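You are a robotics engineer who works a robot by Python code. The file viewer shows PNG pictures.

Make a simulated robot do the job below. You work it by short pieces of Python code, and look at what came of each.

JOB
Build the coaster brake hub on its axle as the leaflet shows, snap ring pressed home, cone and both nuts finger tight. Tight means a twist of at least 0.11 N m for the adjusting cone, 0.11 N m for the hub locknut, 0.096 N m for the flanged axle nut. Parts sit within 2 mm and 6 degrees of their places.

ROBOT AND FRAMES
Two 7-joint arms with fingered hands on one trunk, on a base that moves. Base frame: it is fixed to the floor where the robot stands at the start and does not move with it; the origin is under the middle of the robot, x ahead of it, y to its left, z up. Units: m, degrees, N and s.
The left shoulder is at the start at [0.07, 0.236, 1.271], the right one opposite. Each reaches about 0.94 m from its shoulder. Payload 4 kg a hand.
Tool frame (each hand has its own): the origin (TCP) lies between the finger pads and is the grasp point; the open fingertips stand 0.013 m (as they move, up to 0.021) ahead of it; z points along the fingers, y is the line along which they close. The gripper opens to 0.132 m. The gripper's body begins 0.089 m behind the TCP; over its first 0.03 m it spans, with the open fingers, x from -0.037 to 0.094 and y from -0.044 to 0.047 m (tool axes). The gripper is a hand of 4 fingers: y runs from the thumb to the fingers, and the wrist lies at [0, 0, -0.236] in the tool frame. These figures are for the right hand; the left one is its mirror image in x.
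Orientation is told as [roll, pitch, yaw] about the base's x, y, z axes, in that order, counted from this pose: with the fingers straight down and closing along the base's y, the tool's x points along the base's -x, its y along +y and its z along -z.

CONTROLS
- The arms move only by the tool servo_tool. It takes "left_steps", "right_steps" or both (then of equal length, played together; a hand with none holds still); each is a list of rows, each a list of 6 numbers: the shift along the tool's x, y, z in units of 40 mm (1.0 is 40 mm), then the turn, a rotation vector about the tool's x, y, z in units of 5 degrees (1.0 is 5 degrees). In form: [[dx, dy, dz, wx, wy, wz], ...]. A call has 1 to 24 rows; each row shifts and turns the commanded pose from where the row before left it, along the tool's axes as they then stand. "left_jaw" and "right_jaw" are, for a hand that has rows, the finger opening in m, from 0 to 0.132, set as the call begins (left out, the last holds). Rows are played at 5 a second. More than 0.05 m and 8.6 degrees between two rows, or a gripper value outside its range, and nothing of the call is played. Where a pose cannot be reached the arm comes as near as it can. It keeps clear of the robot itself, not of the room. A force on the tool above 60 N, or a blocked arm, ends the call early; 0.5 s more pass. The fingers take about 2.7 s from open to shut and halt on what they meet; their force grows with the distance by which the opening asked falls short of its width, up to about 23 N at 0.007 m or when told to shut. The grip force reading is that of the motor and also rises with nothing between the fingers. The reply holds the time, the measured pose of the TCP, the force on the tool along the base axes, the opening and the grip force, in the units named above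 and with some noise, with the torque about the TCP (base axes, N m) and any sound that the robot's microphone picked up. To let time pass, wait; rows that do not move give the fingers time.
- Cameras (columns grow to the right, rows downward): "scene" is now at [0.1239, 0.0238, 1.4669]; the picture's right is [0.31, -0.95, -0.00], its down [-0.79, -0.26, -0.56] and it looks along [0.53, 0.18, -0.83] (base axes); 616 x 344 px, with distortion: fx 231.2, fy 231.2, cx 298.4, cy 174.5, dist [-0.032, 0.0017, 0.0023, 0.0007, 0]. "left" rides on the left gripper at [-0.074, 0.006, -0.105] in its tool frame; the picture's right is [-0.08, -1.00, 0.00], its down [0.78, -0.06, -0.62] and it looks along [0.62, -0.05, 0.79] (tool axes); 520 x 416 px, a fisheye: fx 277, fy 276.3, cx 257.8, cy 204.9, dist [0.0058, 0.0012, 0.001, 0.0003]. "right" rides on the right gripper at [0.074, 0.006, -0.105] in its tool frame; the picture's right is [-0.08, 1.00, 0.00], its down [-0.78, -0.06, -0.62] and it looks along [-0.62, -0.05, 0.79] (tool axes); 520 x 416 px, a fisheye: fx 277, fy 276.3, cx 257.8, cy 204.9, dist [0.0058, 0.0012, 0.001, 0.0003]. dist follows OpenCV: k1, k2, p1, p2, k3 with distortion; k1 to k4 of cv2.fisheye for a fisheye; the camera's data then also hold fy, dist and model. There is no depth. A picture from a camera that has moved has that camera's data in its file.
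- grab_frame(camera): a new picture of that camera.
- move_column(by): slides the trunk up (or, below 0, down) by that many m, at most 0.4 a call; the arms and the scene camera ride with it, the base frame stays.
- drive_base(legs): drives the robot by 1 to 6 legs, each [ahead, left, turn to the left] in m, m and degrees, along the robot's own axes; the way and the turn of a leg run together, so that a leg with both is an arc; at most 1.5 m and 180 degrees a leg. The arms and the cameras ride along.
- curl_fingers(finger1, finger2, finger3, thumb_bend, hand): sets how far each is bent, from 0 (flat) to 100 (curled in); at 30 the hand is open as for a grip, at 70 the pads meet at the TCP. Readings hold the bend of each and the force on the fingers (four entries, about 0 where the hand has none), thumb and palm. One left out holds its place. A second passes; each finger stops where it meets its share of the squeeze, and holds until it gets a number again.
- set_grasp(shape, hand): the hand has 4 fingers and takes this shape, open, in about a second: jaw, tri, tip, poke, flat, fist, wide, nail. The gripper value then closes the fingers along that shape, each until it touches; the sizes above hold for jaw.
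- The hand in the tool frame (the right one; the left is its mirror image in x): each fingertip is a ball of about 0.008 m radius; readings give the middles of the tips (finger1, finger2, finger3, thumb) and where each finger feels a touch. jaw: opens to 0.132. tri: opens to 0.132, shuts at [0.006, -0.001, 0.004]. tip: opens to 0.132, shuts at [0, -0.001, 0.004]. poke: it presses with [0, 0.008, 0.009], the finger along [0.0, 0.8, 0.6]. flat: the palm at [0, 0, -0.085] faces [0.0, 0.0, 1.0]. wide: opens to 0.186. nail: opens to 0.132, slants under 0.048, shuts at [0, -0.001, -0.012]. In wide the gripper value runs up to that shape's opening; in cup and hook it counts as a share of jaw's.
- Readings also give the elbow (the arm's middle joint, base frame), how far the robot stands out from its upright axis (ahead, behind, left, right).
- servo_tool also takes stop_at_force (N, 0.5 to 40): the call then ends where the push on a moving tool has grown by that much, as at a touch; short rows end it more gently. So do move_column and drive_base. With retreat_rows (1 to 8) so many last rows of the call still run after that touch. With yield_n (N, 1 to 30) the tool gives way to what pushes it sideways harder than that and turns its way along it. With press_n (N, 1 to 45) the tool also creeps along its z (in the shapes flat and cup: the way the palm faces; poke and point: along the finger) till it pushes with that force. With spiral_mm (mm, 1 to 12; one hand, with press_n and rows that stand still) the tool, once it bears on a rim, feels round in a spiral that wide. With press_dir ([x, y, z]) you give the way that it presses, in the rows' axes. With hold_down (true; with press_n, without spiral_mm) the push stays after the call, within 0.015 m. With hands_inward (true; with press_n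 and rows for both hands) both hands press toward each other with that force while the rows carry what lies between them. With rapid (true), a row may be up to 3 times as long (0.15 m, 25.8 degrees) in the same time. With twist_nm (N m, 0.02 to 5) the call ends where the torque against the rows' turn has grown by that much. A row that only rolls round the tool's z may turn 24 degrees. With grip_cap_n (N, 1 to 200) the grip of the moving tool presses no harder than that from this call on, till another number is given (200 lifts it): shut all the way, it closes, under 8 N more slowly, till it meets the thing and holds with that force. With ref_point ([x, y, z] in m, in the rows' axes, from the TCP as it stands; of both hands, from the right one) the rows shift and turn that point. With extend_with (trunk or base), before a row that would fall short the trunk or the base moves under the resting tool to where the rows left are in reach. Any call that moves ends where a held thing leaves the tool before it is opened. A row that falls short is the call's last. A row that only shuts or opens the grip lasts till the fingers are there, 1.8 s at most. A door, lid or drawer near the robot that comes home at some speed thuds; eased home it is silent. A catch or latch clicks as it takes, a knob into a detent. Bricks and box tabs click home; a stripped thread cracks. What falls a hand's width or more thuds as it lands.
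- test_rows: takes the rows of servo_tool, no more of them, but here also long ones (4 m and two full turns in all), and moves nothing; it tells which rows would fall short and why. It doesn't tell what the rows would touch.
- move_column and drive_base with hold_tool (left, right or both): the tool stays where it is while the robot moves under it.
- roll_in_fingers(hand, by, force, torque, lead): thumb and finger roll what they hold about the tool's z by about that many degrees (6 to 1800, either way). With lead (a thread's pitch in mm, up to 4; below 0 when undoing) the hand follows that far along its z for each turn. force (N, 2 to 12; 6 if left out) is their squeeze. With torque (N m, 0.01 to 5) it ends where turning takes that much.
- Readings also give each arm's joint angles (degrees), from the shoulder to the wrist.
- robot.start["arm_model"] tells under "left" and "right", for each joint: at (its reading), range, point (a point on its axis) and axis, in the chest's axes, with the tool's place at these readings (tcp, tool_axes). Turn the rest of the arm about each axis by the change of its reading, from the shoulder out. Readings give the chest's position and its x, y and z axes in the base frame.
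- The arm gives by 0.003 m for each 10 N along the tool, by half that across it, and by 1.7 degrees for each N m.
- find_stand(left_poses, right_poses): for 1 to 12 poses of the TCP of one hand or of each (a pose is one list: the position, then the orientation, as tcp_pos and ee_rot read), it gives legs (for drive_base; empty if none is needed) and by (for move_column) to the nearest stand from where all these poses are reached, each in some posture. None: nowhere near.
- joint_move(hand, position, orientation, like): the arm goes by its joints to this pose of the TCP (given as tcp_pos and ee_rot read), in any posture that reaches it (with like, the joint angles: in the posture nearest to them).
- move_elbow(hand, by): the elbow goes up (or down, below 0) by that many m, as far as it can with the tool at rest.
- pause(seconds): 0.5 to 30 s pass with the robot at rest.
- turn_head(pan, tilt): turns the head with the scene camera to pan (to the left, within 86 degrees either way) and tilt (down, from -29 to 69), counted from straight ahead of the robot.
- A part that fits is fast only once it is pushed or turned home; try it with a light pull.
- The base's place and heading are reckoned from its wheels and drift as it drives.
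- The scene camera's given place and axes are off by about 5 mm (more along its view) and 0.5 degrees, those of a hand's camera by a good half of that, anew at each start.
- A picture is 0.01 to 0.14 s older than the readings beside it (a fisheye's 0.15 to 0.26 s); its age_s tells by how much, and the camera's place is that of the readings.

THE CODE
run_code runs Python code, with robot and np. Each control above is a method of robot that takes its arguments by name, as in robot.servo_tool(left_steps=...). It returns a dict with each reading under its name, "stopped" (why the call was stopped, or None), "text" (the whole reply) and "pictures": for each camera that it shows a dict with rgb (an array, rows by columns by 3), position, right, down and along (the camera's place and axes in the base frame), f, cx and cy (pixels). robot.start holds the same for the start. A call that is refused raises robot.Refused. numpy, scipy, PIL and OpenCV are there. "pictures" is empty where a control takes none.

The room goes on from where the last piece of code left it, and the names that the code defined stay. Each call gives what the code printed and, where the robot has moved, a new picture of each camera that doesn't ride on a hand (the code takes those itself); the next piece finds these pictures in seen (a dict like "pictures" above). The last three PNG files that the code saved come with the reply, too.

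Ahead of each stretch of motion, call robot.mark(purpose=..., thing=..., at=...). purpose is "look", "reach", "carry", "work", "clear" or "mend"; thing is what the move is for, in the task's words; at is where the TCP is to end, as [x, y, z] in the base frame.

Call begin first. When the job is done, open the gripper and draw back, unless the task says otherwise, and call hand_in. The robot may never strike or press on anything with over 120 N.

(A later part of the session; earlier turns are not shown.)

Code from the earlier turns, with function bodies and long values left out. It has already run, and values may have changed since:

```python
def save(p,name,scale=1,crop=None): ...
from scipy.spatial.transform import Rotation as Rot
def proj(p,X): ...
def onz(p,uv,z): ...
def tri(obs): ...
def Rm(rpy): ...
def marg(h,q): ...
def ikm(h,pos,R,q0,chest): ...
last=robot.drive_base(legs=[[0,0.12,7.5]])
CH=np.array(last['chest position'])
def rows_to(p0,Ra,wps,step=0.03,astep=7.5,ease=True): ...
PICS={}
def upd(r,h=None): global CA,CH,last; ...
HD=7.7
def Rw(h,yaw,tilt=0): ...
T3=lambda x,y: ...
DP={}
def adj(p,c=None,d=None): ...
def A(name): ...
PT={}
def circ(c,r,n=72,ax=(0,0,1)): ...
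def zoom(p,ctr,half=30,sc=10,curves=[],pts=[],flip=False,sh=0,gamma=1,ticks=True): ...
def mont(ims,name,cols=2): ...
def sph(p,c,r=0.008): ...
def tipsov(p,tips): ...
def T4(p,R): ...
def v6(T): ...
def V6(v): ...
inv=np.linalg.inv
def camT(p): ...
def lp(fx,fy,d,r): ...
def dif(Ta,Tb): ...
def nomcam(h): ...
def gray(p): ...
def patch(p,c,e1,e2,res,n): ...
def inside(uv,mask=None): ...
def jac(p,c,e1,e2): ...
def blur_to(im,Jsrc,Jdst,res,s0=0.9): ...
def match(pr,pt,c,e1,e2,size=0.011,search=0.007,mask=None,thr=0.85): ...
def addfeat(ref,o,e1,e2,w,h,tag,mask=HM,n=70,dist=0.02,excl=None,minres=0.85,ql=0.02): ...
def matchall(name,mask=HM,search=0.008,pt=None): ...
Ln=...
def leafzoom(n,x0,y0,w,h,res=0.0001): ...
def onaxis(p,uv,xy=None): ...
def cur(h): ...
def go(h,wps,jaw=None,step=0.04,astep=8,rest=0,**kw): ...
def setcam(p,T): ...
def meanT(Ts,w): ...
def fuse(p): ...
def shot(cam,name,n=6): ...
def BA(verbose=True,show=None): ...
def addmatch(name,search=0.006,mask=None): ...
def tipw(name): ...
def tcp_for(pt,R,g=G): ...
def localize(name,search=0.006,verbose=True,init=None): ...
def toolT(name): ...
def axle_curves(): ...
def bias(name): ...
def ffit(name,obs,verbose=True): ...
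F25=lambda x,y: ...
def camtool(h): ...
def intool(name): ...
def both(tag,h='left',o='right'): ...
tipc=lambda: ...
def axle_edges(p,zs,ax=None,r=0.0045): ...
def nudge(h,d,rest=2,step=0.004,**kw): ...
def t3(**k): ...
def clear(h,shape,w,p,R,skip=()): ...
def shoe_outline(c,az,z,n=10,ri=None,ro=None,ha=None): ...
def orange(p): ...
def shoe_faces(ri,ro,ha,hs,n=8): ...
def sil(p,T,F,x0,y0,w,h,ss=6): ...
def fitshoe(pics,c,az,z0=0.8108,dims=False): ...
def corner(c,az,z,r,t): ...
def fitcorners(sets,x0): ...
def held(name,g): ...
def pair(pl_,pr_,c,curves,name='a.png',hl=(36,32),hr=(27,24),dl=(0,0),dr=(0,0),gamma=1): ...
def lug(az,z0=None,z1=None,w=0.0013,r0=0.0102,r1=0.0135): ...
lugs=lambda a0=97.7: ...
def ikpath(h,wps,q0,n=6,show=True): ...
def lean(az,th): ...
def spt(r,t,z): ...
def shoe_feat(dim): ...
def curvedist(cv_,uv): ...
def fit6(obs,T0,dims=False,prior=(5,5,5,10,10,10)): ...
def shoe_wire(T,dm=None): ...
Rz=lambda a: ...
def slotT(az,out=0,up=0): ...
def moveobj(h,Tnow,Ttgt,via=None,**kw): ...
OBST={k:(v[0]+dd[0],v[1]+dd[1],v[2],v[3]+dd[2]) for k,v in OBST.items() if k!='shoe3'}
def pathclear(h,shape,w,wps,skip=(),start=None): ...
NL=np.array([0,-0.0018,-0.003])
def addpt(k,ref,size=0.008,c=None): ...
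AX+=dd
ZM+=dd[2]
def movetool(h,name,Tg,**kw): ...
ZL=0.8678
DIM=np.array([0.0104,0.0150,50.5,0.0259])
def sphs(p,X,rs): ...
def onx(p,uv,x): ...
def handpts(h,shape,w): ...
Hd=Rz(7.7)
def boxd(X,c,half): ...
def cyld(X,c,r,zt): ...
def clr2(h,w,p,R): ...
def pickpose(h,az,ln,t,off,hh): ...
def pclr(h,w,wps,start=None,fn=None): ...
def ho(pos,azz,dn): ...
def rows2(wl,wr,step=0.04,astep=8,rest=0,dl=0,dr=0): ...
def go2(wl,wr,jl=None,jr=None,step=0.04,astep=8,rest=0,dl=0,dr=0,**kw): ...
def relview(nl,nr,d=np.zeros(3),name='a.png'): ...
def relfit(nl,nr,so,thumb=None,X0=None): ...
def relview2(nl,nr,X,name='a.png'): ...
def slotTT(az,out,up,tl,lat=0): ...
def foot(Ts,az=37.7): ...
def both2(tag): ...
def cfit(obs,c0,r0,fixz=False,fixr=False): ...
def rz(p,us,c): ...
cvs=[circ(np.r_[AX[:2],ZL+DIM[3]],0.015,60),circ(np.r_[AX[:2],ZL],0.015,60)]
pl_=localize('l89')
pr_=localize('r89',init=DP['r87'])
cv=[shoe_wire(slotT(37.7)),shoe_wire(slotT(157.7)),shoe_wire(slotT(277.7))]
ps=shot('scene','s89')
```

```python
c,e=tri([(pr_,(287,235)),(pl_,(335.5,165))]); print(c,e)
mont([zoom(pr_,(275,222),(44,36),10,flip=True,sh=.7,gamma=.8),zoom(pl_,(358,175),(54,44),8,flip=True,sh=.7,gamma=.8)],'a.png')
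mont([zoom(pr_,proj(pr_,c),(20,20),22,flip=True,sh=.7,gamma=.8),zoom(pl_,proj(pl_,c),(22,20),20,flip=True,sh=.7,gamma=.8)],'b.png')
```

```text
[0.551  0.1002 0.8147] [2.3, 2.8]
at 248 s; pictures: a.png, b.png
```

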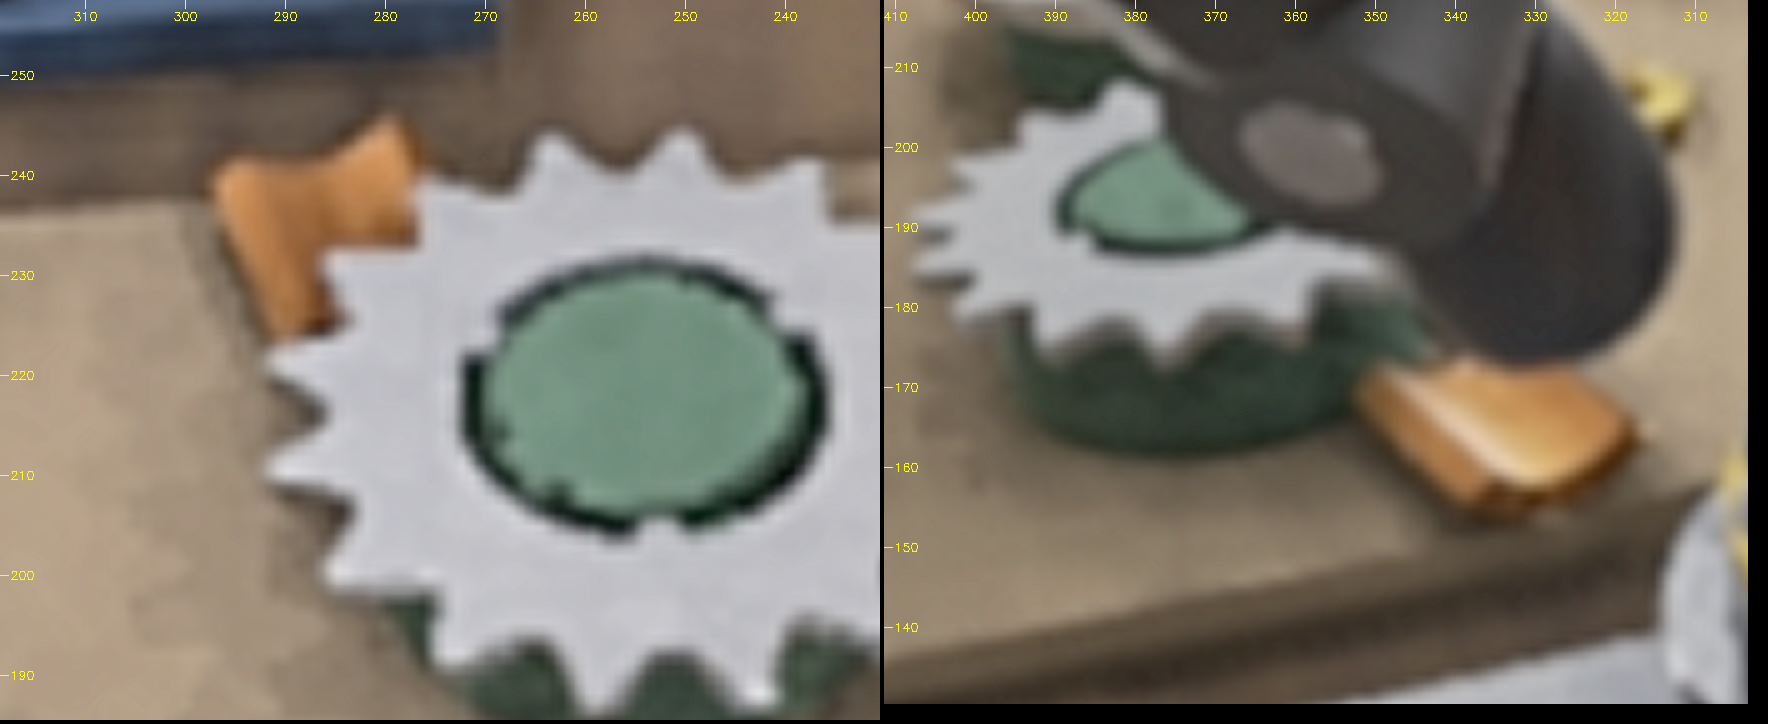

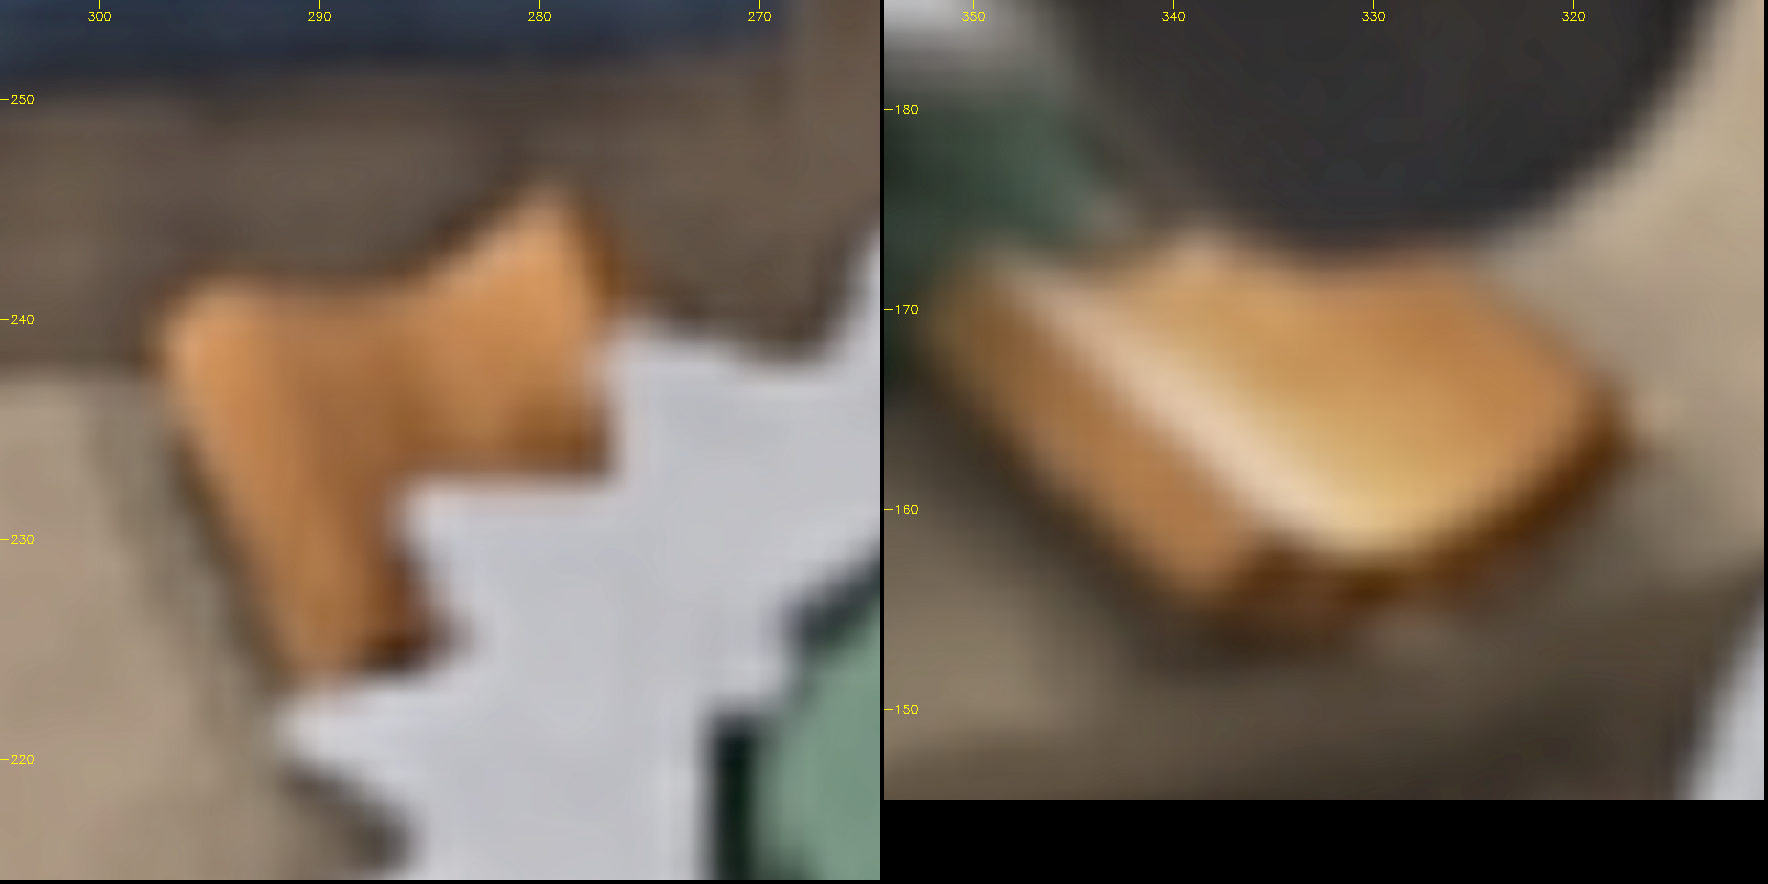

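```python
ua=Rz(115)@np.array([1.,0,0]); Rl=np.c_[[0,0,-1],np.cross(ua,[0,0,-1]),ua]; print(Rl)   # t end toward +y ; '+' side = ?
T0=T4(np.array([0.551,0.097,ZM+0.015])-ua*0.013,Rl)
sp='+' if Rl[0,1]>0 else '-'; sm='-' if sp=='+' else '+'   # sp: side toward +x
Tf,dm=fit6([(pl_,[('to'+sp,(339,155.3)),('ti'+sp,(336,158.5)),('to'+sm,(317,163)),('ti'+sm,(318.5,166)),('bo'+sp,(352,169)),('bi'+sp,(349,172.5))]),(pr_,[('to'+sm,(297.3,239.5)),('ti'+sm,(294.7,241.5)),('ti'+sp,(279.5,245.5)),('vo'+sm,(293.5,229)),('bo'+sm,(291,222.5))])],T0,prior=(5,5,5,4,4,4))
SC=(Tf@[0.015,0,0.013,1])[:3]; azs=np.degrees(np.arctan2(Tf[1,2],Tf[0,2])); print(SC,azs,Tf[:3,0])
cs_,rs_=cfit([(pr_,[(292.3,221),(292.3,211),(286.3,199.5),(275,190.5),(259,185.5),(241.5,187),(286.3,232),(276.7,240),(263.7,244.5),(250.3,245),(237,241.5)]),(pl_,[(408,185.5),(402.5,177.5),(391,173.5),(376,172),(359,178),(407.5,191.5),(402.5,198.5),(394,204.5),(382,208.5)])],[0.59,0.065,0.824],0.037); print('sprocket',cs_,rs_)
cp,rp=cfit([(pr_,[(270,218),(237.7,218),(254,230.3),(254,205.7)]),(pl_,[(388,193),(376,188.3),(383,199)])],cs_,0.015); print('peg top',cp,rp)
cb,rb=cfit([(pr_,[(280,197),(270,187),(232,186)]),(pl_,[(395,175),(388,165),(375,161.3),(360,164)])],np.r_[cs_[:2],ZM],0.024,fixz=True); print('pedestal',cb,rb)
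mont([zoom(pr_,(268,222),(44,40),10,[shoe_wire(Tf),circ(cs_,rs_),circ(cb,rb)],flip=True,sh=.7,gamma=.8),zoom(pl_,(360,178),(54,44),8,[shoe_wire(Tf),circ(cs_,rs_),circ(cb,rb)],flip=True,sh=.7,gamma=.8)],'a.png')
F3=lambda x,y:(519-x/2.5,415-y/2.5)
for k,u,z in [('nut',F3(494,608),0.812),('swash',F3(417,538),0.815),('pegS',F3(415,488),0.822),('fnut',F3(381,598),0.83),('sret',F3(366,772),0.825),('pegE',F3(353,963),0.826),('plateN',F3(482,402),0.812),('plateF',F3(627,394),0.812),('matc',F3(788,434),ZM),('mate',F3(400,456),ZM)]: print(k,onz(pr_,u,z).round(4))
```

```text
[[ 0.     -0.9063 -0.4226]
 [ 0.     -0.4226  0.9063]
 [-1.     -0.      0.    ]]
fit [-0.99 -1.96  1.33  2.77  0.49 -1.  ] rms px 0.53 sd [0.28 0.26 0.35 0.88 1.19 1.67]
[0.5523 0.099  0.8091] 112.22616911332611 [ 0.0194 -0.0008 -0.9998]
cfit [-5.25  1.23  5.32 -1.03] rms 0.79 sd [0.16 0.15 0.13 0.11]
sprocket [0.5847 0.0662 0.8293] 0.03596956128410487
cfit [ 0.18 -0.93  1.59 -0.31] rms 0.21 sd [0.22 0.3  0.24 0.18]
peg top [0.5849 0.0653 0.8309] 0.014686304940356349
cfit [ 1.51 -3.3   0.    1.26] rms 1.21 sd [0.23 0.29 0.01 0.18]
pedestal [0.5863 0.0629 0.8081] 0.025259424337163737
nut [0.5268 0.0227 0.812 ]
swash [0.4903 0.0498 0.815 ]
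pegS [0.4857 0.0694 0.822 ]
fnut [0.4913 0.0125 0.83  ]
sret [ 0.5005 -0.0477  0.825 ]
pegE [ 0.509  -0.1064  0.826 ]
plateN [0.4975 0.1323 0.812 ]
plateF [0.5647 0.1404 0.812 ]
matc [0.6383 0.123  0.8081]
mate [0.4652 0.0999 0.8081]
at 248 s; pictures: a.png
```

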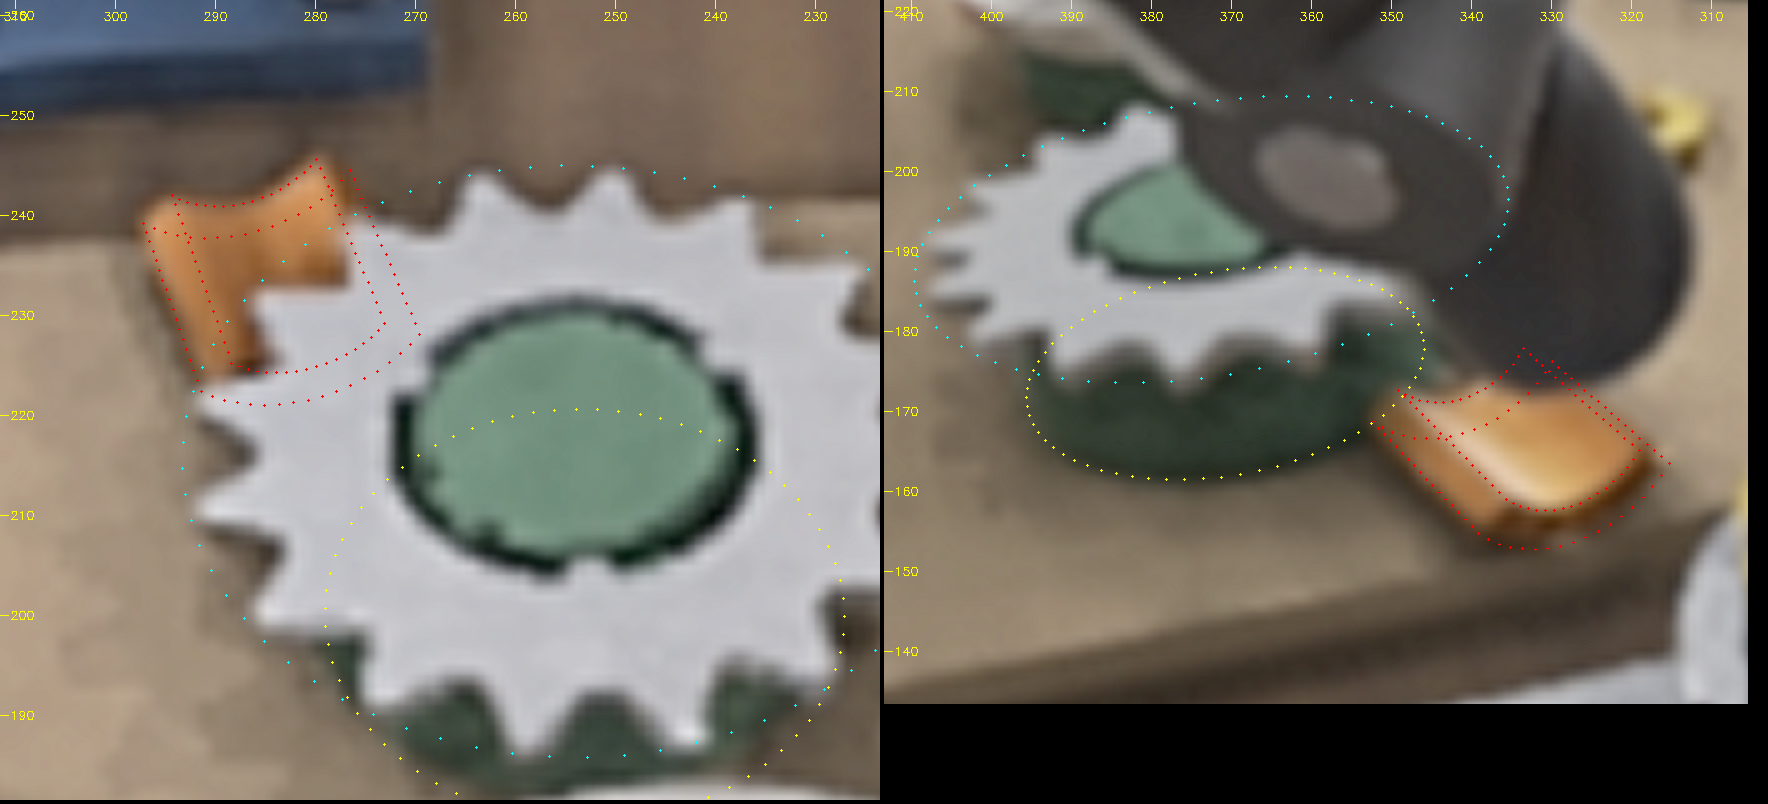

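```python
def report(T,az):
    F=shoe_feat(DIM); P_=F['to'][[0,30,60,90,-1]]@T[:3,:3].T+T[:3,3]; print(az,foot(T,az),'outer r',(np.hypot(*(P_[:,:2]-AX[:2]).T)*1000).round(1))
Ta,_=fit6([(pl_,[('to',(290,200.7)),('to',(280,197)),('to',(270,195.3)),('to',(260,194.6)),('to+',(255,194.8)),('vo-',(296,198)),('vo-',(295,168)),('bo',(290,152.5)),('bo',(280,147.5)),('bo',(270,145.3)),('bo+',(256.5,145.7))])],slotT(37.7),prior=(2,2,.4,.2,.2,5)); report(Ta,37.7)
RO={'sprocket':(0.5848,0.0658,0.037,0.831),'shell':(0.5986,-0.0334,0.033,0.8805),'pegS':(0.4857,0.0694,0.0105,0.826),'swash':(0.4903,0.0498,0.0125,0.824),'nut':(0.5268,0.0227,0.010,0.8135),'fnut':(0.4913,0.0125,0.0105,0.834),'sret':(0.5005,-0.0477,0.0135,0.828),'pegE':(0.509,-0.1064,0.011,0.828)}
OBST.update(RO); OBST['stack']=(AX[0],AX[1],0.016,0.909)
def clr3(h,w,p,R,shape='nail'):
    Hp=handpts(h,shape,w); X=Hp[:,:3]@R.T+p; r=Hp[:,3]
    o=dict(leaf=(X-PT['lBL'])@Ln-r,arm=boxd(X,np.array([0.570,0.1995,0.8515]),[0.042,0.0087,0.0018])-r,
      mat=boxd(X,np.r_[0.5518,0.1115,0.8045]+Hd@[-0.0125,-0.18,0],[0.1,0.18,0.0036])-r,plate=boxd(X,np.r_[0.5228,0.1915,0.806],[0.034,0.056,0.009])-r,block=boxd(X,np.r_[AX[:2],0.83],[0.024,0.027,0.02])-r,
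      axle=np.minimum(np.minimum(cyld(X,AX,0.005,0.9695),cyld(X,AX,0.016,0.909)),cyld(X,AX,0.027,0.867))-r)
    for k,(x,y,rr_,zt) in RO.items(): o[k]=cyld(X,(x,y),rr_,zt)-r
    return {k:round(float(v.min())*1000,1) for k,v in o.items()}
ua=Rz(azs)@np.array([1.,0,0])
def pick2(az,ln,t,s,hh):
    R=Rm([0,0,az-90]); y=R[:,1]; lat=np.cross([0,0,1],y)
    R=Rot.from_rotvec(np.radians(t)*np.cross(y,[0,0,1])).as_matrix()@Rot.from_rotvec(np.radians(ln)*np.cross([0,0,1],lat)).as_matrix()@R
    return tcp_for(np.r_[SC[:2],ZM+hh]+ua*(0.013-s),R,NL),R
qL=np.array(last['left_joint angles'])
for az in (22,26):
  for ln in (0,6):
    for t in (3,6):
        p,R=pick2(az,ln,t,0.006,0.003); q,e=ikpath('left',[cur('left'),(np.array([0.53,0.2,1.0]),Rw('left',0,0)),(p+[0,0,0.12],R),(p,R)],qL,show=False)
        print(az,ln,t,{k:v for k,v in clr3('left',0.03,p,R).items() if v<15},q.round(),round(e,1))
```

```text
fit [ 0.53  0.93 -0.06  0.04  0.01 -1.72] rms px 0.23 sd [0.41 0.34 0.31 0.2  0.19 1.08]
37.7 [ 0.5  0.9 -0.1  0.   0.  -1.7] outer r [14.4 15.  15.6 16.  16.3]
22 0 3 {'leaf': 1.0, 'mat': 1.8, 'sprocket': 5.5, 'pegS': 6.7} [  93.  -16. -131.   61.  -53.   18. -172.] 0.1
22 0 6 {'leaf': 4.5, 'mat': 0.5, 'sprocket': 5.5, 'pegS': 4.4} [  92.  -15. -129.   63.  -55.   12. -172.] 0.1
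22 6 3 {'leaf': 2.5, 'mat': 1.7, 'sprocket': 6.3, 'pegS': 7.6} [  93.  -10. -128.   69.  -49.   12. -172.] 0.0
22 6 6 {'leaf': 6.1, 'mat': 0.5, 'sprocket': 6.3, 'pegS': 5.5} [  92.   -9. -126.   71.  -51.    6. -172.] 0.0
26 0 3 {'leaf': 1.4, 'mat': 1.8, 'sprocket': 7.1, 'pegS': 5.9} [  90.  -15. -127.   60.  -58.   15. -172.] 0.1
26 0 6 {'leaf': 4.9, 'mat': 0.5, 'sprocket': 7.0, 'pegS': 3.5, 'swash': 14.5} [  89.  -14. -124.   61.  -60.    9. -172.] 0.0
26 6 3 {'leaf': 3.0, 'mat': 1.7, 'sprocket': 7.9, 'pegS': 6.3} [  90.   -8. -123.   67.  -54.    8. -172.] 0.0
26 6 6 {'leaf': 6.5, 'mat': 0.5, 'sprocket': 7.9, 'pegS': 4.1} [  89.   -8. -120.   69.  -56.    2. -172.] 0.0
at 248 s; pictures: none, as the robot has not moved
```

```python
Tn=toolT('l89'); C=T4(*cur('left')); db=Tn[:3,3]-C[:3,3]; tb=PICS['l89']['tips'][3]; ball=held('l89',tb); print(tb,ball-np.r_[AX[:2],0])
e_=lambda a:Rz(a)@np.array([1.,0,0])
p0,R_=cur('left'); b1=np.r_[AX[:2],0.8778]+e_(48)*0.0275
w1=p0+e_(66)*0.03; w2=p0+(b1+e_(55)*0.005-ball); w3=p0+(b1-ball)
wp=[(w1,R_,0.012),(w2,R_,0.008),(w3,R_,0.003)]
for pa,pb in ((p0,w1),(w1,w2),(w2,w3)):
    print([round(float(np.hypot(*((ball+pa*(1-s)+pb*s-p0)[:2]-AX[:2]))*1000),1) for s in np.linspace(0,1,6)])
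robot.mark(purpose='mend',thing='brake shoe that juts out',at=list(map(float,w3+db)))
go('left',wp,rest=2)
shot('left','l90'); pl_=localize('l90'); shot('right','r90'); pr_=localize('r90',init=DP['r89'])
ball=held('l90',tb); d=ball-np.r_[AX[:2],0]; print(d,np.hypot(*d[:2]),np.degrees(np.arctan2(d[1],d[0])))
mont([zoom(pl_,proj(pl_,np.r_[AX[:2],0.882]),(44,44),10,[shoe_wire(Ta),sphs(pl_,[ball],[0.0093])],flip=True,sh=.7,gamma=.8),zoom(pr_,proj(pr_,np.r_[AX[:2],0.885])-[6,0],(27,27),16,[shoe_wire(Ta),sphs(pr_,[ball],[0.0093])],flip=True,sh=.7,gamma=.8)],'a.png')
```

```text
[-0.0001 -0.0339  0.0041] [ 0.0297 -0.0124  0.8801]
[32.2, 32.9, 34.6, 37.3, 40.6, 44.5]
[44.5, 41.4, 38.6, 36.1, 34.0, 32.5]
[32.5, 31.5, 30.5, 29.5, 28.5, 27.5]
t=249.9 left pos=[0.5098, 0.2289, 0.8831] rot=[0.0, 26.9, 66.5] F=[-0.1, -0.7, 0.0] M=[0.04, -0.01, 0.02] open=0.0494 grip=0.0 ff=[0.0, 0.0, 0.0, 0.0, 0.0, 0.0] || left joints allow a turn about the tool's z of: [130.0, -240.0]
   read-cmd [ 1.7  1.   0.9  0.1 -0.   0.5]
l90 10 [ 1.48  0.23 -0.61  0.05  0.05  0.04] +- [0.13 0.2  0.19 0.09 0.08 0.05] med 0.09
r90 17 [-1.02  0.49 -1.11 -0.1   0.08  0.1 ] +- [0.29 0.19 0.32 0.07 0.06 0.06] med 0.10
[0.0183 0.0202 0.8782] 0.027284428725150345 47.7442898864402
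at 250 s; pictures: scene, a.png
```

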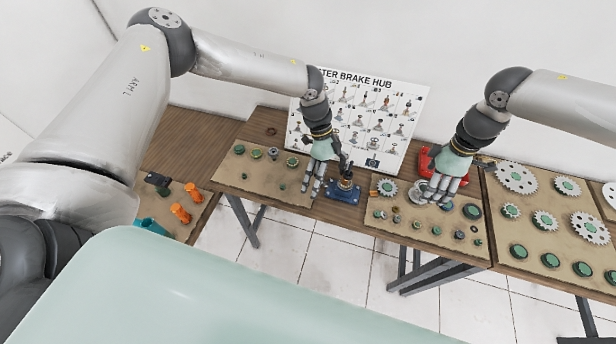

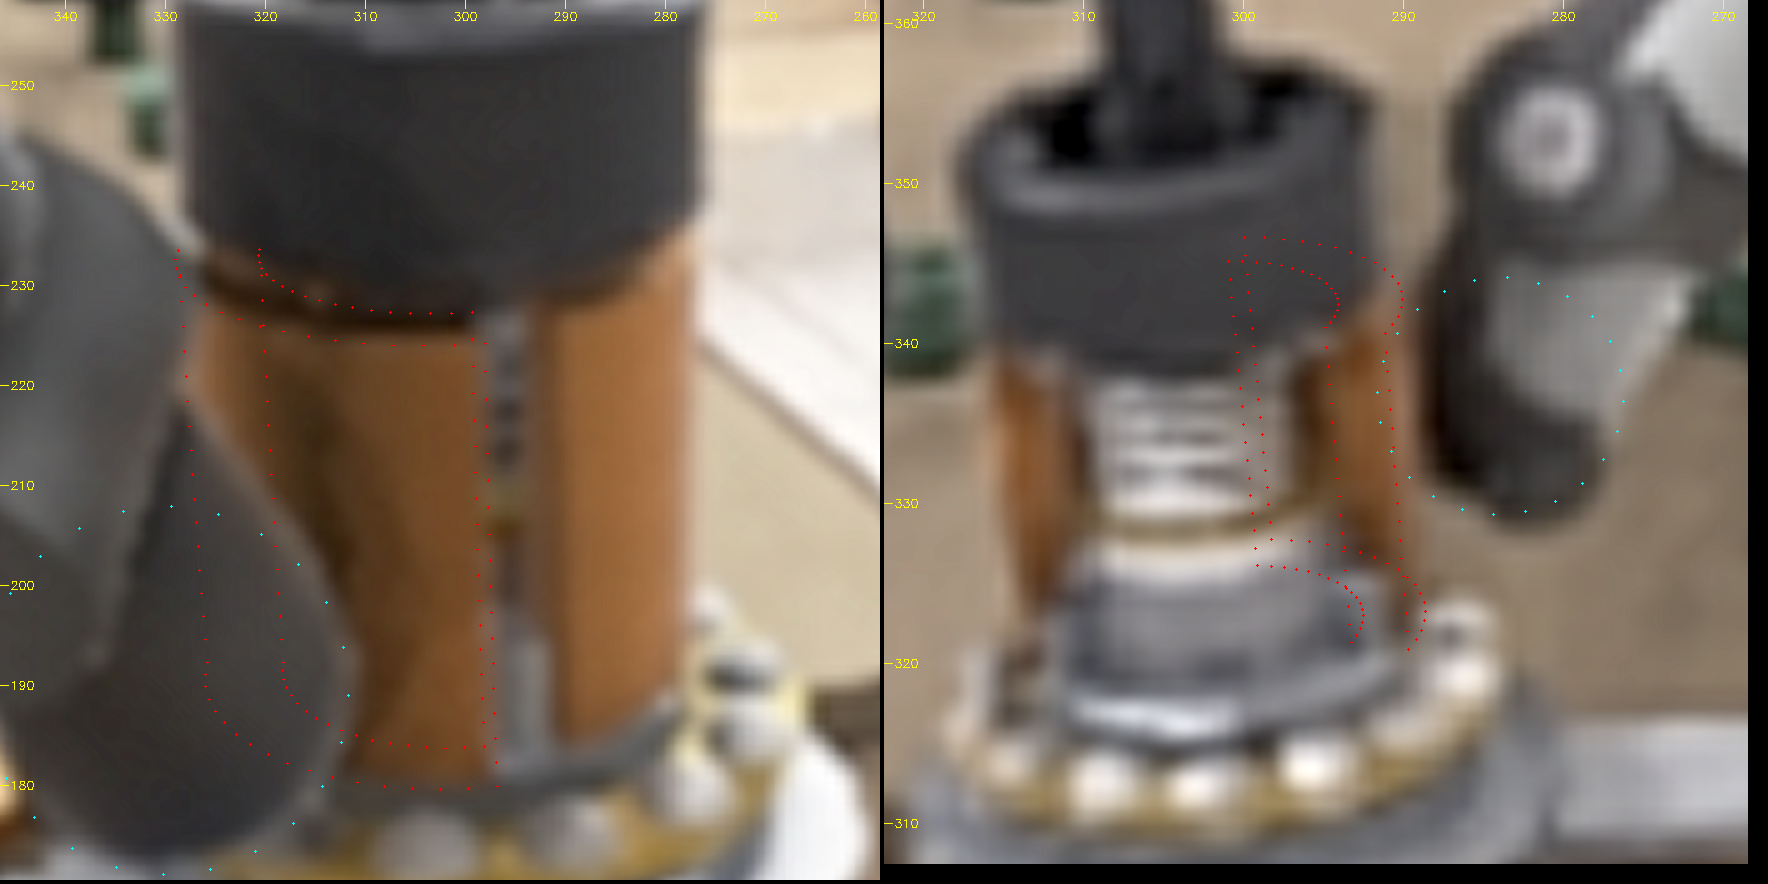

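```python
nudge('left',-e_(48)*0.0036,rest=2,step=0.0007,stop_at_force=1.5); print(last.get('left_touch'),last.get('left_mean force'))
shot('left','l91'); pl_=localize('l91')
ball=held('l91',tb); d=ball-np.r_[AX[:2],0]; print(d,np.hypot(*d[:2]),np.degrees(np.arctan2(d[1],d[0])))
mont([zoom(x,proj(x,np.r_[AX[:2],0.882]),(36,36),12,[shoe_wire(Ta),shoe_wire(slotT(37.7))],flip=True,sh=.7,gamma=.8) for x in (A('l90'),pl_)],'a.png')
```

```text
t=251.7 left pos=[0.507, 0.2255, 0.8806] rot=[0.0, 26.9, 66.5] F=[-0.4, 0.2, -0.9] M=[0.04, 0.03, 0.03] open=0.0498 grip=0.0 ff=[0.0, 0.1, 0.1, 0.0, 0.5, 0.0] || left joints allow a turn about the tool's z of: [130.0, -240.0]
   read-cmd [ 1.3  0.3 -1.6  0.1 -0.   0.5]
[None, None, None, [0.0081, -0.0325, 0.0082]] [0.0, 0.15, 0.11]
l91 9 [ 1.93  0.81 -0.36  0.03  0.06  0.01] +- [0.16 0.21 0.23 0.09 0.09 0.06] med 0.07
[0.0162 0.0179 0.8777] 0.024087029739136265 47.86197995768418
at 252 s; pictures: scene, a.png
```

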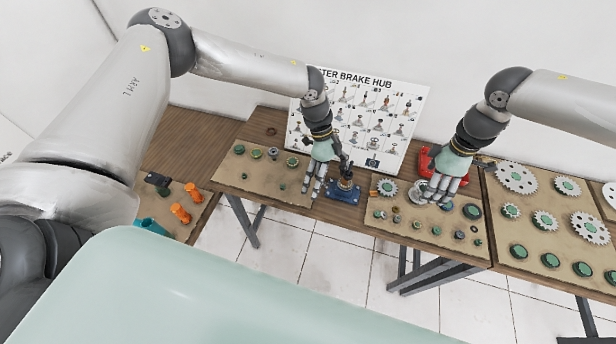

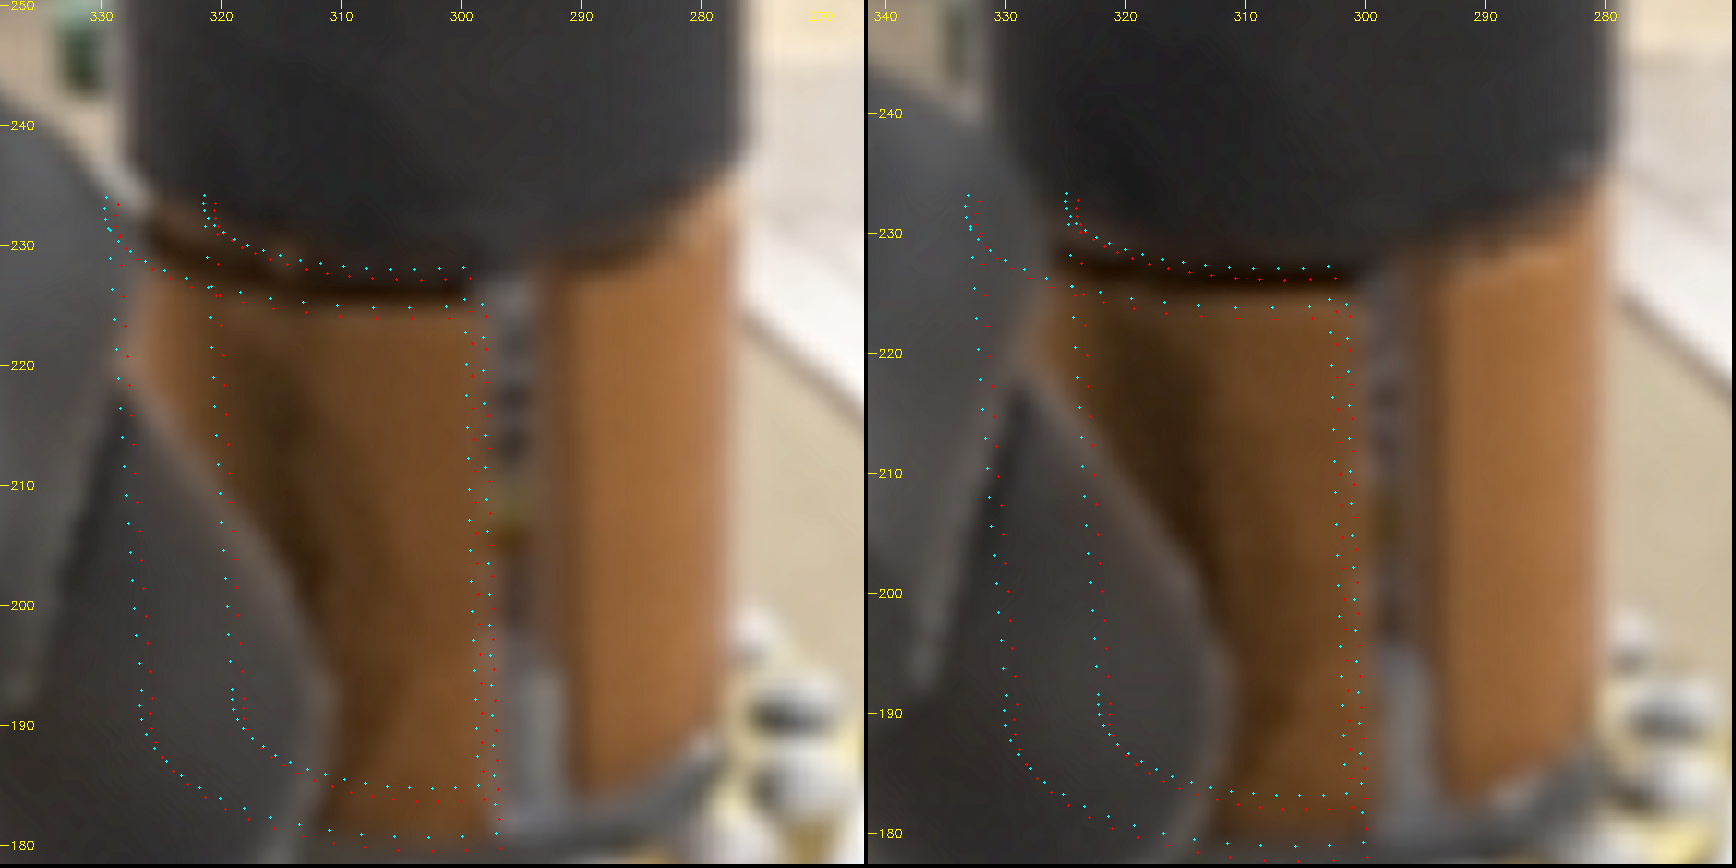

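```python
pp,Rp=pick2(25,8,4.5,0.006,0.003); print(clr3('left',0.03,pp,Rp))
qL=np.array(last['left_joint angles']); qR=np.array(last['right_joint angles'])
qP,e=ikpath('left',[cur('left'),(np.array([0.53,0.2,1.0]),Rw('left',0,0)),(pp+[0,0,0.12],Rp),(pp,Rp),(pp+[0,0,0.12],Rp)],qL)
# shoe frame with the gripped (t) end as the foot
Tflip=T4([0,0,DIM[3]],Rot.from_euler('x',180,degrees=True).as_matrix())
GL0=inv(T4(pp,Rp))@Tf@Tflip; print(GL0.round(3))
def taker(rel,off=0.001,dep=0.003):
    Rr=Rz(277.7).T@Rw('right',90,rel); return T4(np.array([0.00954,0,DIM[3]-dep])+Rr[:,0]*off-Rr@np.array([0,-0.0021,-0.0038]),Rr)
GT2=taker(55); Tins=slotT(277.7)@GT2
qI,e=ikpath('right',[cur('right'),(Tins[:3,3]+[0,-0.1,0.05],Tins[:3,:3]),(Tins[:3,3],Tins[:3,:3])],qR); print(clr3('right',0.017,Tins[:3,3],Tins[:3,:3]))
res=[]
for yaw in (-70,-45,-20,5):
  for laz,lth in ((110,45),(110,65),(140,45),(140,65),(170,45),(170,65),(80,55)):
    R=lean(laz-HD,lth)@Rm([0,0,yaw]); TL=T4([0.50,0.06,1.02],R); TR=TL@GL0@GT2
    q,e=ikm('left',TL[:3,3],R,qP,CH); q2,e2=ikm('right',TR[:3,3],TR[:3,:3],qI,CH)
    res.append((yaw,laz,lth,round(e,1),round(e2,1),marg('left',q).min().round(),q[6].round(),marg('right',q2).min().round(),q2[6].round(),np.degrees(Rot.from_matrix(TR[:3,:3]@Tins[:3,:3].T).magnitude()).round(),(-TR[:3,2]).round(2)))
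for r_ in res:
    if r_[3]<1 and r_[4]<1: print(r_)
```

```text
{'leaf': 5.1, 'arm': 25.8, 'mat': 1.1, 'plate': 17.8, 'block': 31.8, 'axle': 18.6, 'sprocket': 7.8, 'shell': 50.2, 'pegS': 5.7, 'swash': 18.3, 'nut': 48.2, 'fnut': 53.9, 'sret': 111.0, 'pegE': 165.1}
   [0.53 0.2  1.  ] [ 117.    4. -123.   88.  -60.   28.  -96.] 0.0 24 [0.35 0.4  1.42]
   [0.552 0.106 0.928] [ 103.   -3. -116.   81.  -59.   11. -167.] 0.0 5 [0.37 0.36 1.34]
   [0.552 0.106 0.808] [  90.   -6. -122.   71.  -52.    5. -172.] 0.0 0 [0.38 0.35 1.25]
   [0.552 0.106 0.928] [ 103.   -3. -116.   81.  -59.   11. -167.] 0.0 0 [0.37 0.36 1.34]
[[ 0.13  -0.039 -0.991  0.004]
 [-0.061  0.997 -0.048 -0.001]
 [ 0.99   0.067  0.127 -0.017]
 [ 0.     0.     0.     1.   ]]
   [0.521 0.086 0.938] [ 75.  57. -95. 100. -36.  29. -41.] 0.0 24 [ 0.34 -0.35  1.21]
   [0.521 0.186 0.888] [ 68.  42. -93.  93. -32.  21. -40.] 0.0 24 [ 0.38 -0.28  1.17]
{'leaf': 103.7, 'arm': 33.1, 'mat': 58.2, 'plate': 70.2, 'block': 35.6, 'axle': -1.5, 'sprocket': 37.6, 'shell': 49.5, 'pegS': 52.2, 'swash': 49.0, 'nut': 54.9, 'fnut': 48.6, 'sret': 85.1, 'pegE': 135.9}
(-70, 110, 45, np.float64(0.0), np.float64(0.0), np.float64(0.0), np.float64(-172.0), np.float64(39.0), np.float64(-33.0), np.float64(53.0), array([ 0.25, -0.92, -0.3 ]))
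(-70, 140, 45, np.float64(0.0), np.float64(0.0), np.float64(7.0), np.float64(-165.0), np.float64(20.0), np.float64(-45.0), np.float64(65.0), array([ 0.48, -0.79, -0.37]))
(-70, 80, 55, np.float64(0.0), np.float64(0.0), np.float64(0.0), np.float64(-172.0), np.float64(42.0), np.float64(-8.0), np.float64(51.0), array([-0.01, -0.99, -0.15]))
(-45, 110, 45, np.float64(0.0), np.float64(0.0), np.float64(21.0), np.float64(-151.0), np.float64(25.0), np.float64(-6.0), np.float64(58.0), array([ 0.44, -0.84, -0.31]))
(-45, 110, 65, np.float64(0.0), np.float64(0.0), np.float64(5.0), np.float64(-167.0), np.float64(39.0), np.float64(-28.0), np.float64(41.0), array([ 0.46, -0.89,  0.04]))
(-45, 140, 45, np.float64(0.0), np.float64(0.0), np.float64(25.0), np.float64(-140.0), np.float64(9.0), np.float64(-26.0), np.float64(63.0), array([ 0.65, -0.7 , -0.3 ]))
(-45, 140, 65, np.float64(0.0), np.float64(0.0), np.float64(0.0), np.float64(-172.0), np.float64(21.0), np.float64(-37.0), np.float64(49.0), array([ 0.68, -0.73,  0.04]))
(-45, 80, 55, np.float64(0.0), np.float64(0.0), np.float64(19.0), np.float64(-153.0), np.float64(47.0), np.float64(6.0), np.float64(65.0), array([ 0.17, -0.96, -0.24]))
(-20, 110, 45, np.float64(0.0), np.float64(0.0), np.float64(33.0), np.float64(-127.0), np.float64(10.0), np.float64(16.0), np.float64(72.0), array([ 0.59, -0.72, -0.37]))
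(-20, 110, 65, np.float64(0.0), np.float64(0.0), np.float64(22.0), np.float64(-150.0), np.float64(23.0), np.float64(15.0), np.float64(58.0), array([ 0.61, -0.79, -0.05]))
(-20, 140, 65, np.float64(0.0), np.float64(0.0), np.float64(4.0), np.float64(-168.0), np.float64(8.0), np.float64(-14.0), np.float64(54.0), array([ 0.82, -0.57,  0.04]))
(-20, 80, 55, np.float64(0.0), np.float64(0.0), np.float64(44.0), np.float64(-128.0), np.float64(31.0), np.float64(25.0), np.float64(84.0), array([ 0.29, -0.88, -0.38]))
(5, 110, 65, np.float64(0.0), np.float64(0.0), np.float64(30.0), np.float64(-124.0), np.float64(8.0), np.float64(40.0), np.float64(80.0), array([ 0.7 , -0.68, -0.2 ]))
(5, 80, 55, np.float64(0.0), np.float64(0.0), np.float64(47.0), np.float64(-104.0), np.float64(19.0), np.float64(61.0), np.float64(105.0), array([ 0.34, -0.77, -0.54]))
at 252 s; pictures: none, as the robot has not moved
```

```python
TL=T4([0.53,0.065,1.04],lean(100-HD,58)@Rm([0,0,-45])); TR=TL@GL0@GT2; print(TR.round(3))
for h,T,q0 in (('left',TL,qP),('right',TR,qI)):
    q,e=ikm(h,T[:3,3],T[:3,:3],q0,CH); print(h,q.round(),e,marg(h,q).min().round(),{k:v for k,v in clr3(h,0.02,T[:3,3],T[:3,:3]).items() if v<60})
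pL,RL=cur('left'); pR,RR=cur('right')
wl1=[(pL+e_(48)*0.012+[0,0,0.002],RL,0.006),(pL+e_(55)*0.025+[0,0,0.05],Rw('left',50,18),0.025),(np.array([0.53,0.235,1.0]),Rw('left',20,5),0.03)]
pst=TR[:3,3]-TR[:3,2]*0.14; print(pst)
wr1=[(pR+[0,-0.015,0.045],Rw('right',95,20),0.02),(pst,TR[:3,:3],0.02)]
ph=pp+[0,0,0.024]-np.array([0.0015,0.001,0])
wl2=[(np.array([0.555,0.15,1.0]),Rw('left',-35,0),0.03),(ph+[0,0,0.08],Rp,0.03),(ph+[0,0,0.015],Rp,0.025),(ph,Rp,0.008)]
pclr('left',0.05,wl1,fn=lambda h,w,p,R:clr3(h,w,p,R,'tip')); pclr('left',0.05,wl2,start=wl1[-1][:2],fn=clr3); print('R'); pclr('right',0.1,wr1,fn=lambda h,w,p,R:clr3(h,w,p,R,'tip'))
def hh(pa,Ra,pb,Rb,wa=0.03,wb=0.132):
    a=handpts('left','nail',wa); b=handpts('right','nail',wb); Xa=a[:,:3]@Ra.T+pa; Xb=b[:,:3]@Rb.T+pb
    return round(float((np.linalg.norm(Xa[:,None]-Xb[None],axis=2)-a[:,3:4]-b[None,:,3]).min())*1000,1)
print([hh(w[0],w[1],pst,TR[:3,:3]) for w in wl2],hh(TL[:3,3],TL[:3,:3],TR[:3,3],TR[:3,:3],0.017,0.03))
rows=rows_to(pL,RL,[w[:2] for w in wl1+wl2]+[(pp,Rp)],0.06,12); print(len(rows)); print(robot.test_rows(left_steps=rows)['text'])
```

```text
[[-0.496 -0.787 -0.367  0.535]
 [-0.095 -0.371  0.924  0.064]
 [-0.863  0.493  0.11   1.056]
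 [ 0.     0.     0.     1.   ]]
left [  84.   32.  -93.  102.  -29.   11. -160.] 0.002096008921062378 12.0 {}
right [ 62.  51. -79.  78. -27.  78. -14.] 0.0003399444251345584 37.0 {}
[ 0.5865 -0.0649  1.0406]
{'arm': 16.9, 'block': 19.3, 'axle': -3.1}
{'axle': 8.5}
{'axle': 16.1}
{}
{}
{'pegS': 24.7}
{'leaf': 18.4, 'arm': 23.8, 'mat': 24.3, 'sprocket': 14.8, 'pegS': 10.5, 'swash': 20.2}
R
{}
{}
[170.2, 96.4, 96.1, 100.6] 7.2
19
every row is in reach
left fingertips at the last pose, as now bent (base frame): [[0.654, 0.13, 0.83], [0.584, 0.12, 0.805], [0.636, 0.172, 0.824], [0.523, 0.091, 0.801]]
at 252 s; pictures: scene
```

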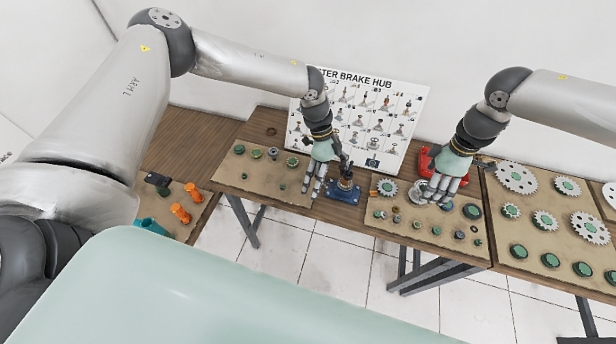

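```python
robot.mark(purpose='mend',thing='fallen brake shoe',at=list(map(float,pp)))
go2(wl1,wr1,astep=8.4)
upd(robot.set_grasp(shape='nail',hand='left'),'left')
go('left',wl2,jaw=0.031,astep=8.4,rest=2); print(last['left_joint angles'])
shot('left','l92'); pl_=localize('l92'); print(bias('l92'))
save(pl_['rgb'][::-1,::-1],'b.png',2.5)
mont([zoom(pl_,proj(pl_,SC+[0,0,0.005]),(48,42),12,[shoe_wire(Tf)],flip=True,sh=.7)],'a.png',1)
```

```text
t=254.9 left pos=[0.5323, 0.2371, 0.9975] rot=[0.2, 5.2, 28.1] F=[0.1, 0.1, -0.1] M=[-0.01, -0.03, 0.0] open=0.0498 grip=0.1 ff=[0.0, 0.1, 0.0, 0.0, 0.0, 0.0] || left joints allow a turn about the tool's z of: [100.0, -260.0] | right joints allow a turn about the tool's z of: [220.0, -230.0]
t=254.9 right pos=[0.5855, -0.0664, 1.0392] rot=[102.4, -59.6, 11.0] F=[-0.1, 0.1, -0.3] M=[0.03, 0.0, 0.03] open=0.0998 grip=0.1 ff=[0.1, 0.0, 0.1, 0.0, 0.1, 0.1] || left joints allow a turn about the tool's z of: [100.0, -260.0] | right joints allow a turn about the tool's z of: [220.0, -230.0]
   read-cmd left [ 2.3  2.1 -2.5  0.1  0.3  0.4]
   read-cmd right [-1.  -1.5 -1.4 -0.1  0.   0.1]
t=255.8 left pos=[0.5324, 0.2368, 0.9978] rot=[0.2, 5.2, 28.1] F=[0.2, 0.3, 0.0] M=[-0.01, 0.03, -0.03] open=0.1321 grip=0.1 ff=[0.0, 0.1, 0.0, 0.0, 0.0, 0.0] 
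t=259.7 left pos=[0.5505, 0.1049, 0.8306] rot=[4.4, -7.6, -65.3] F=[-0.3, -0.2, -0.3] M=[0.02, -0.02, 0.0] open=0.0316 grip=0.1 ff=[0.1, 0.0, 0.1, 0.0, 0.0, 0.0] || left joints allow a turn about the tool's z of: [20.0, -360.0]
   read-cmd [ 0.3 -0.1 -1.7  0.3  0.3  0.3]
[101.9, -11.3, -135.8, 77.6, -38.3, 13.8, -158.3]
l92 11 [ 0.31  0.14  0.1   0.04  0.1  -0.02] +- [0.15 0.11 0.16 0.05 0.11 0.05] med 0.12
[ 0.0005 -0.0001 -0.0004]
at 260 s; pictures: scene, b.png, a.png
```

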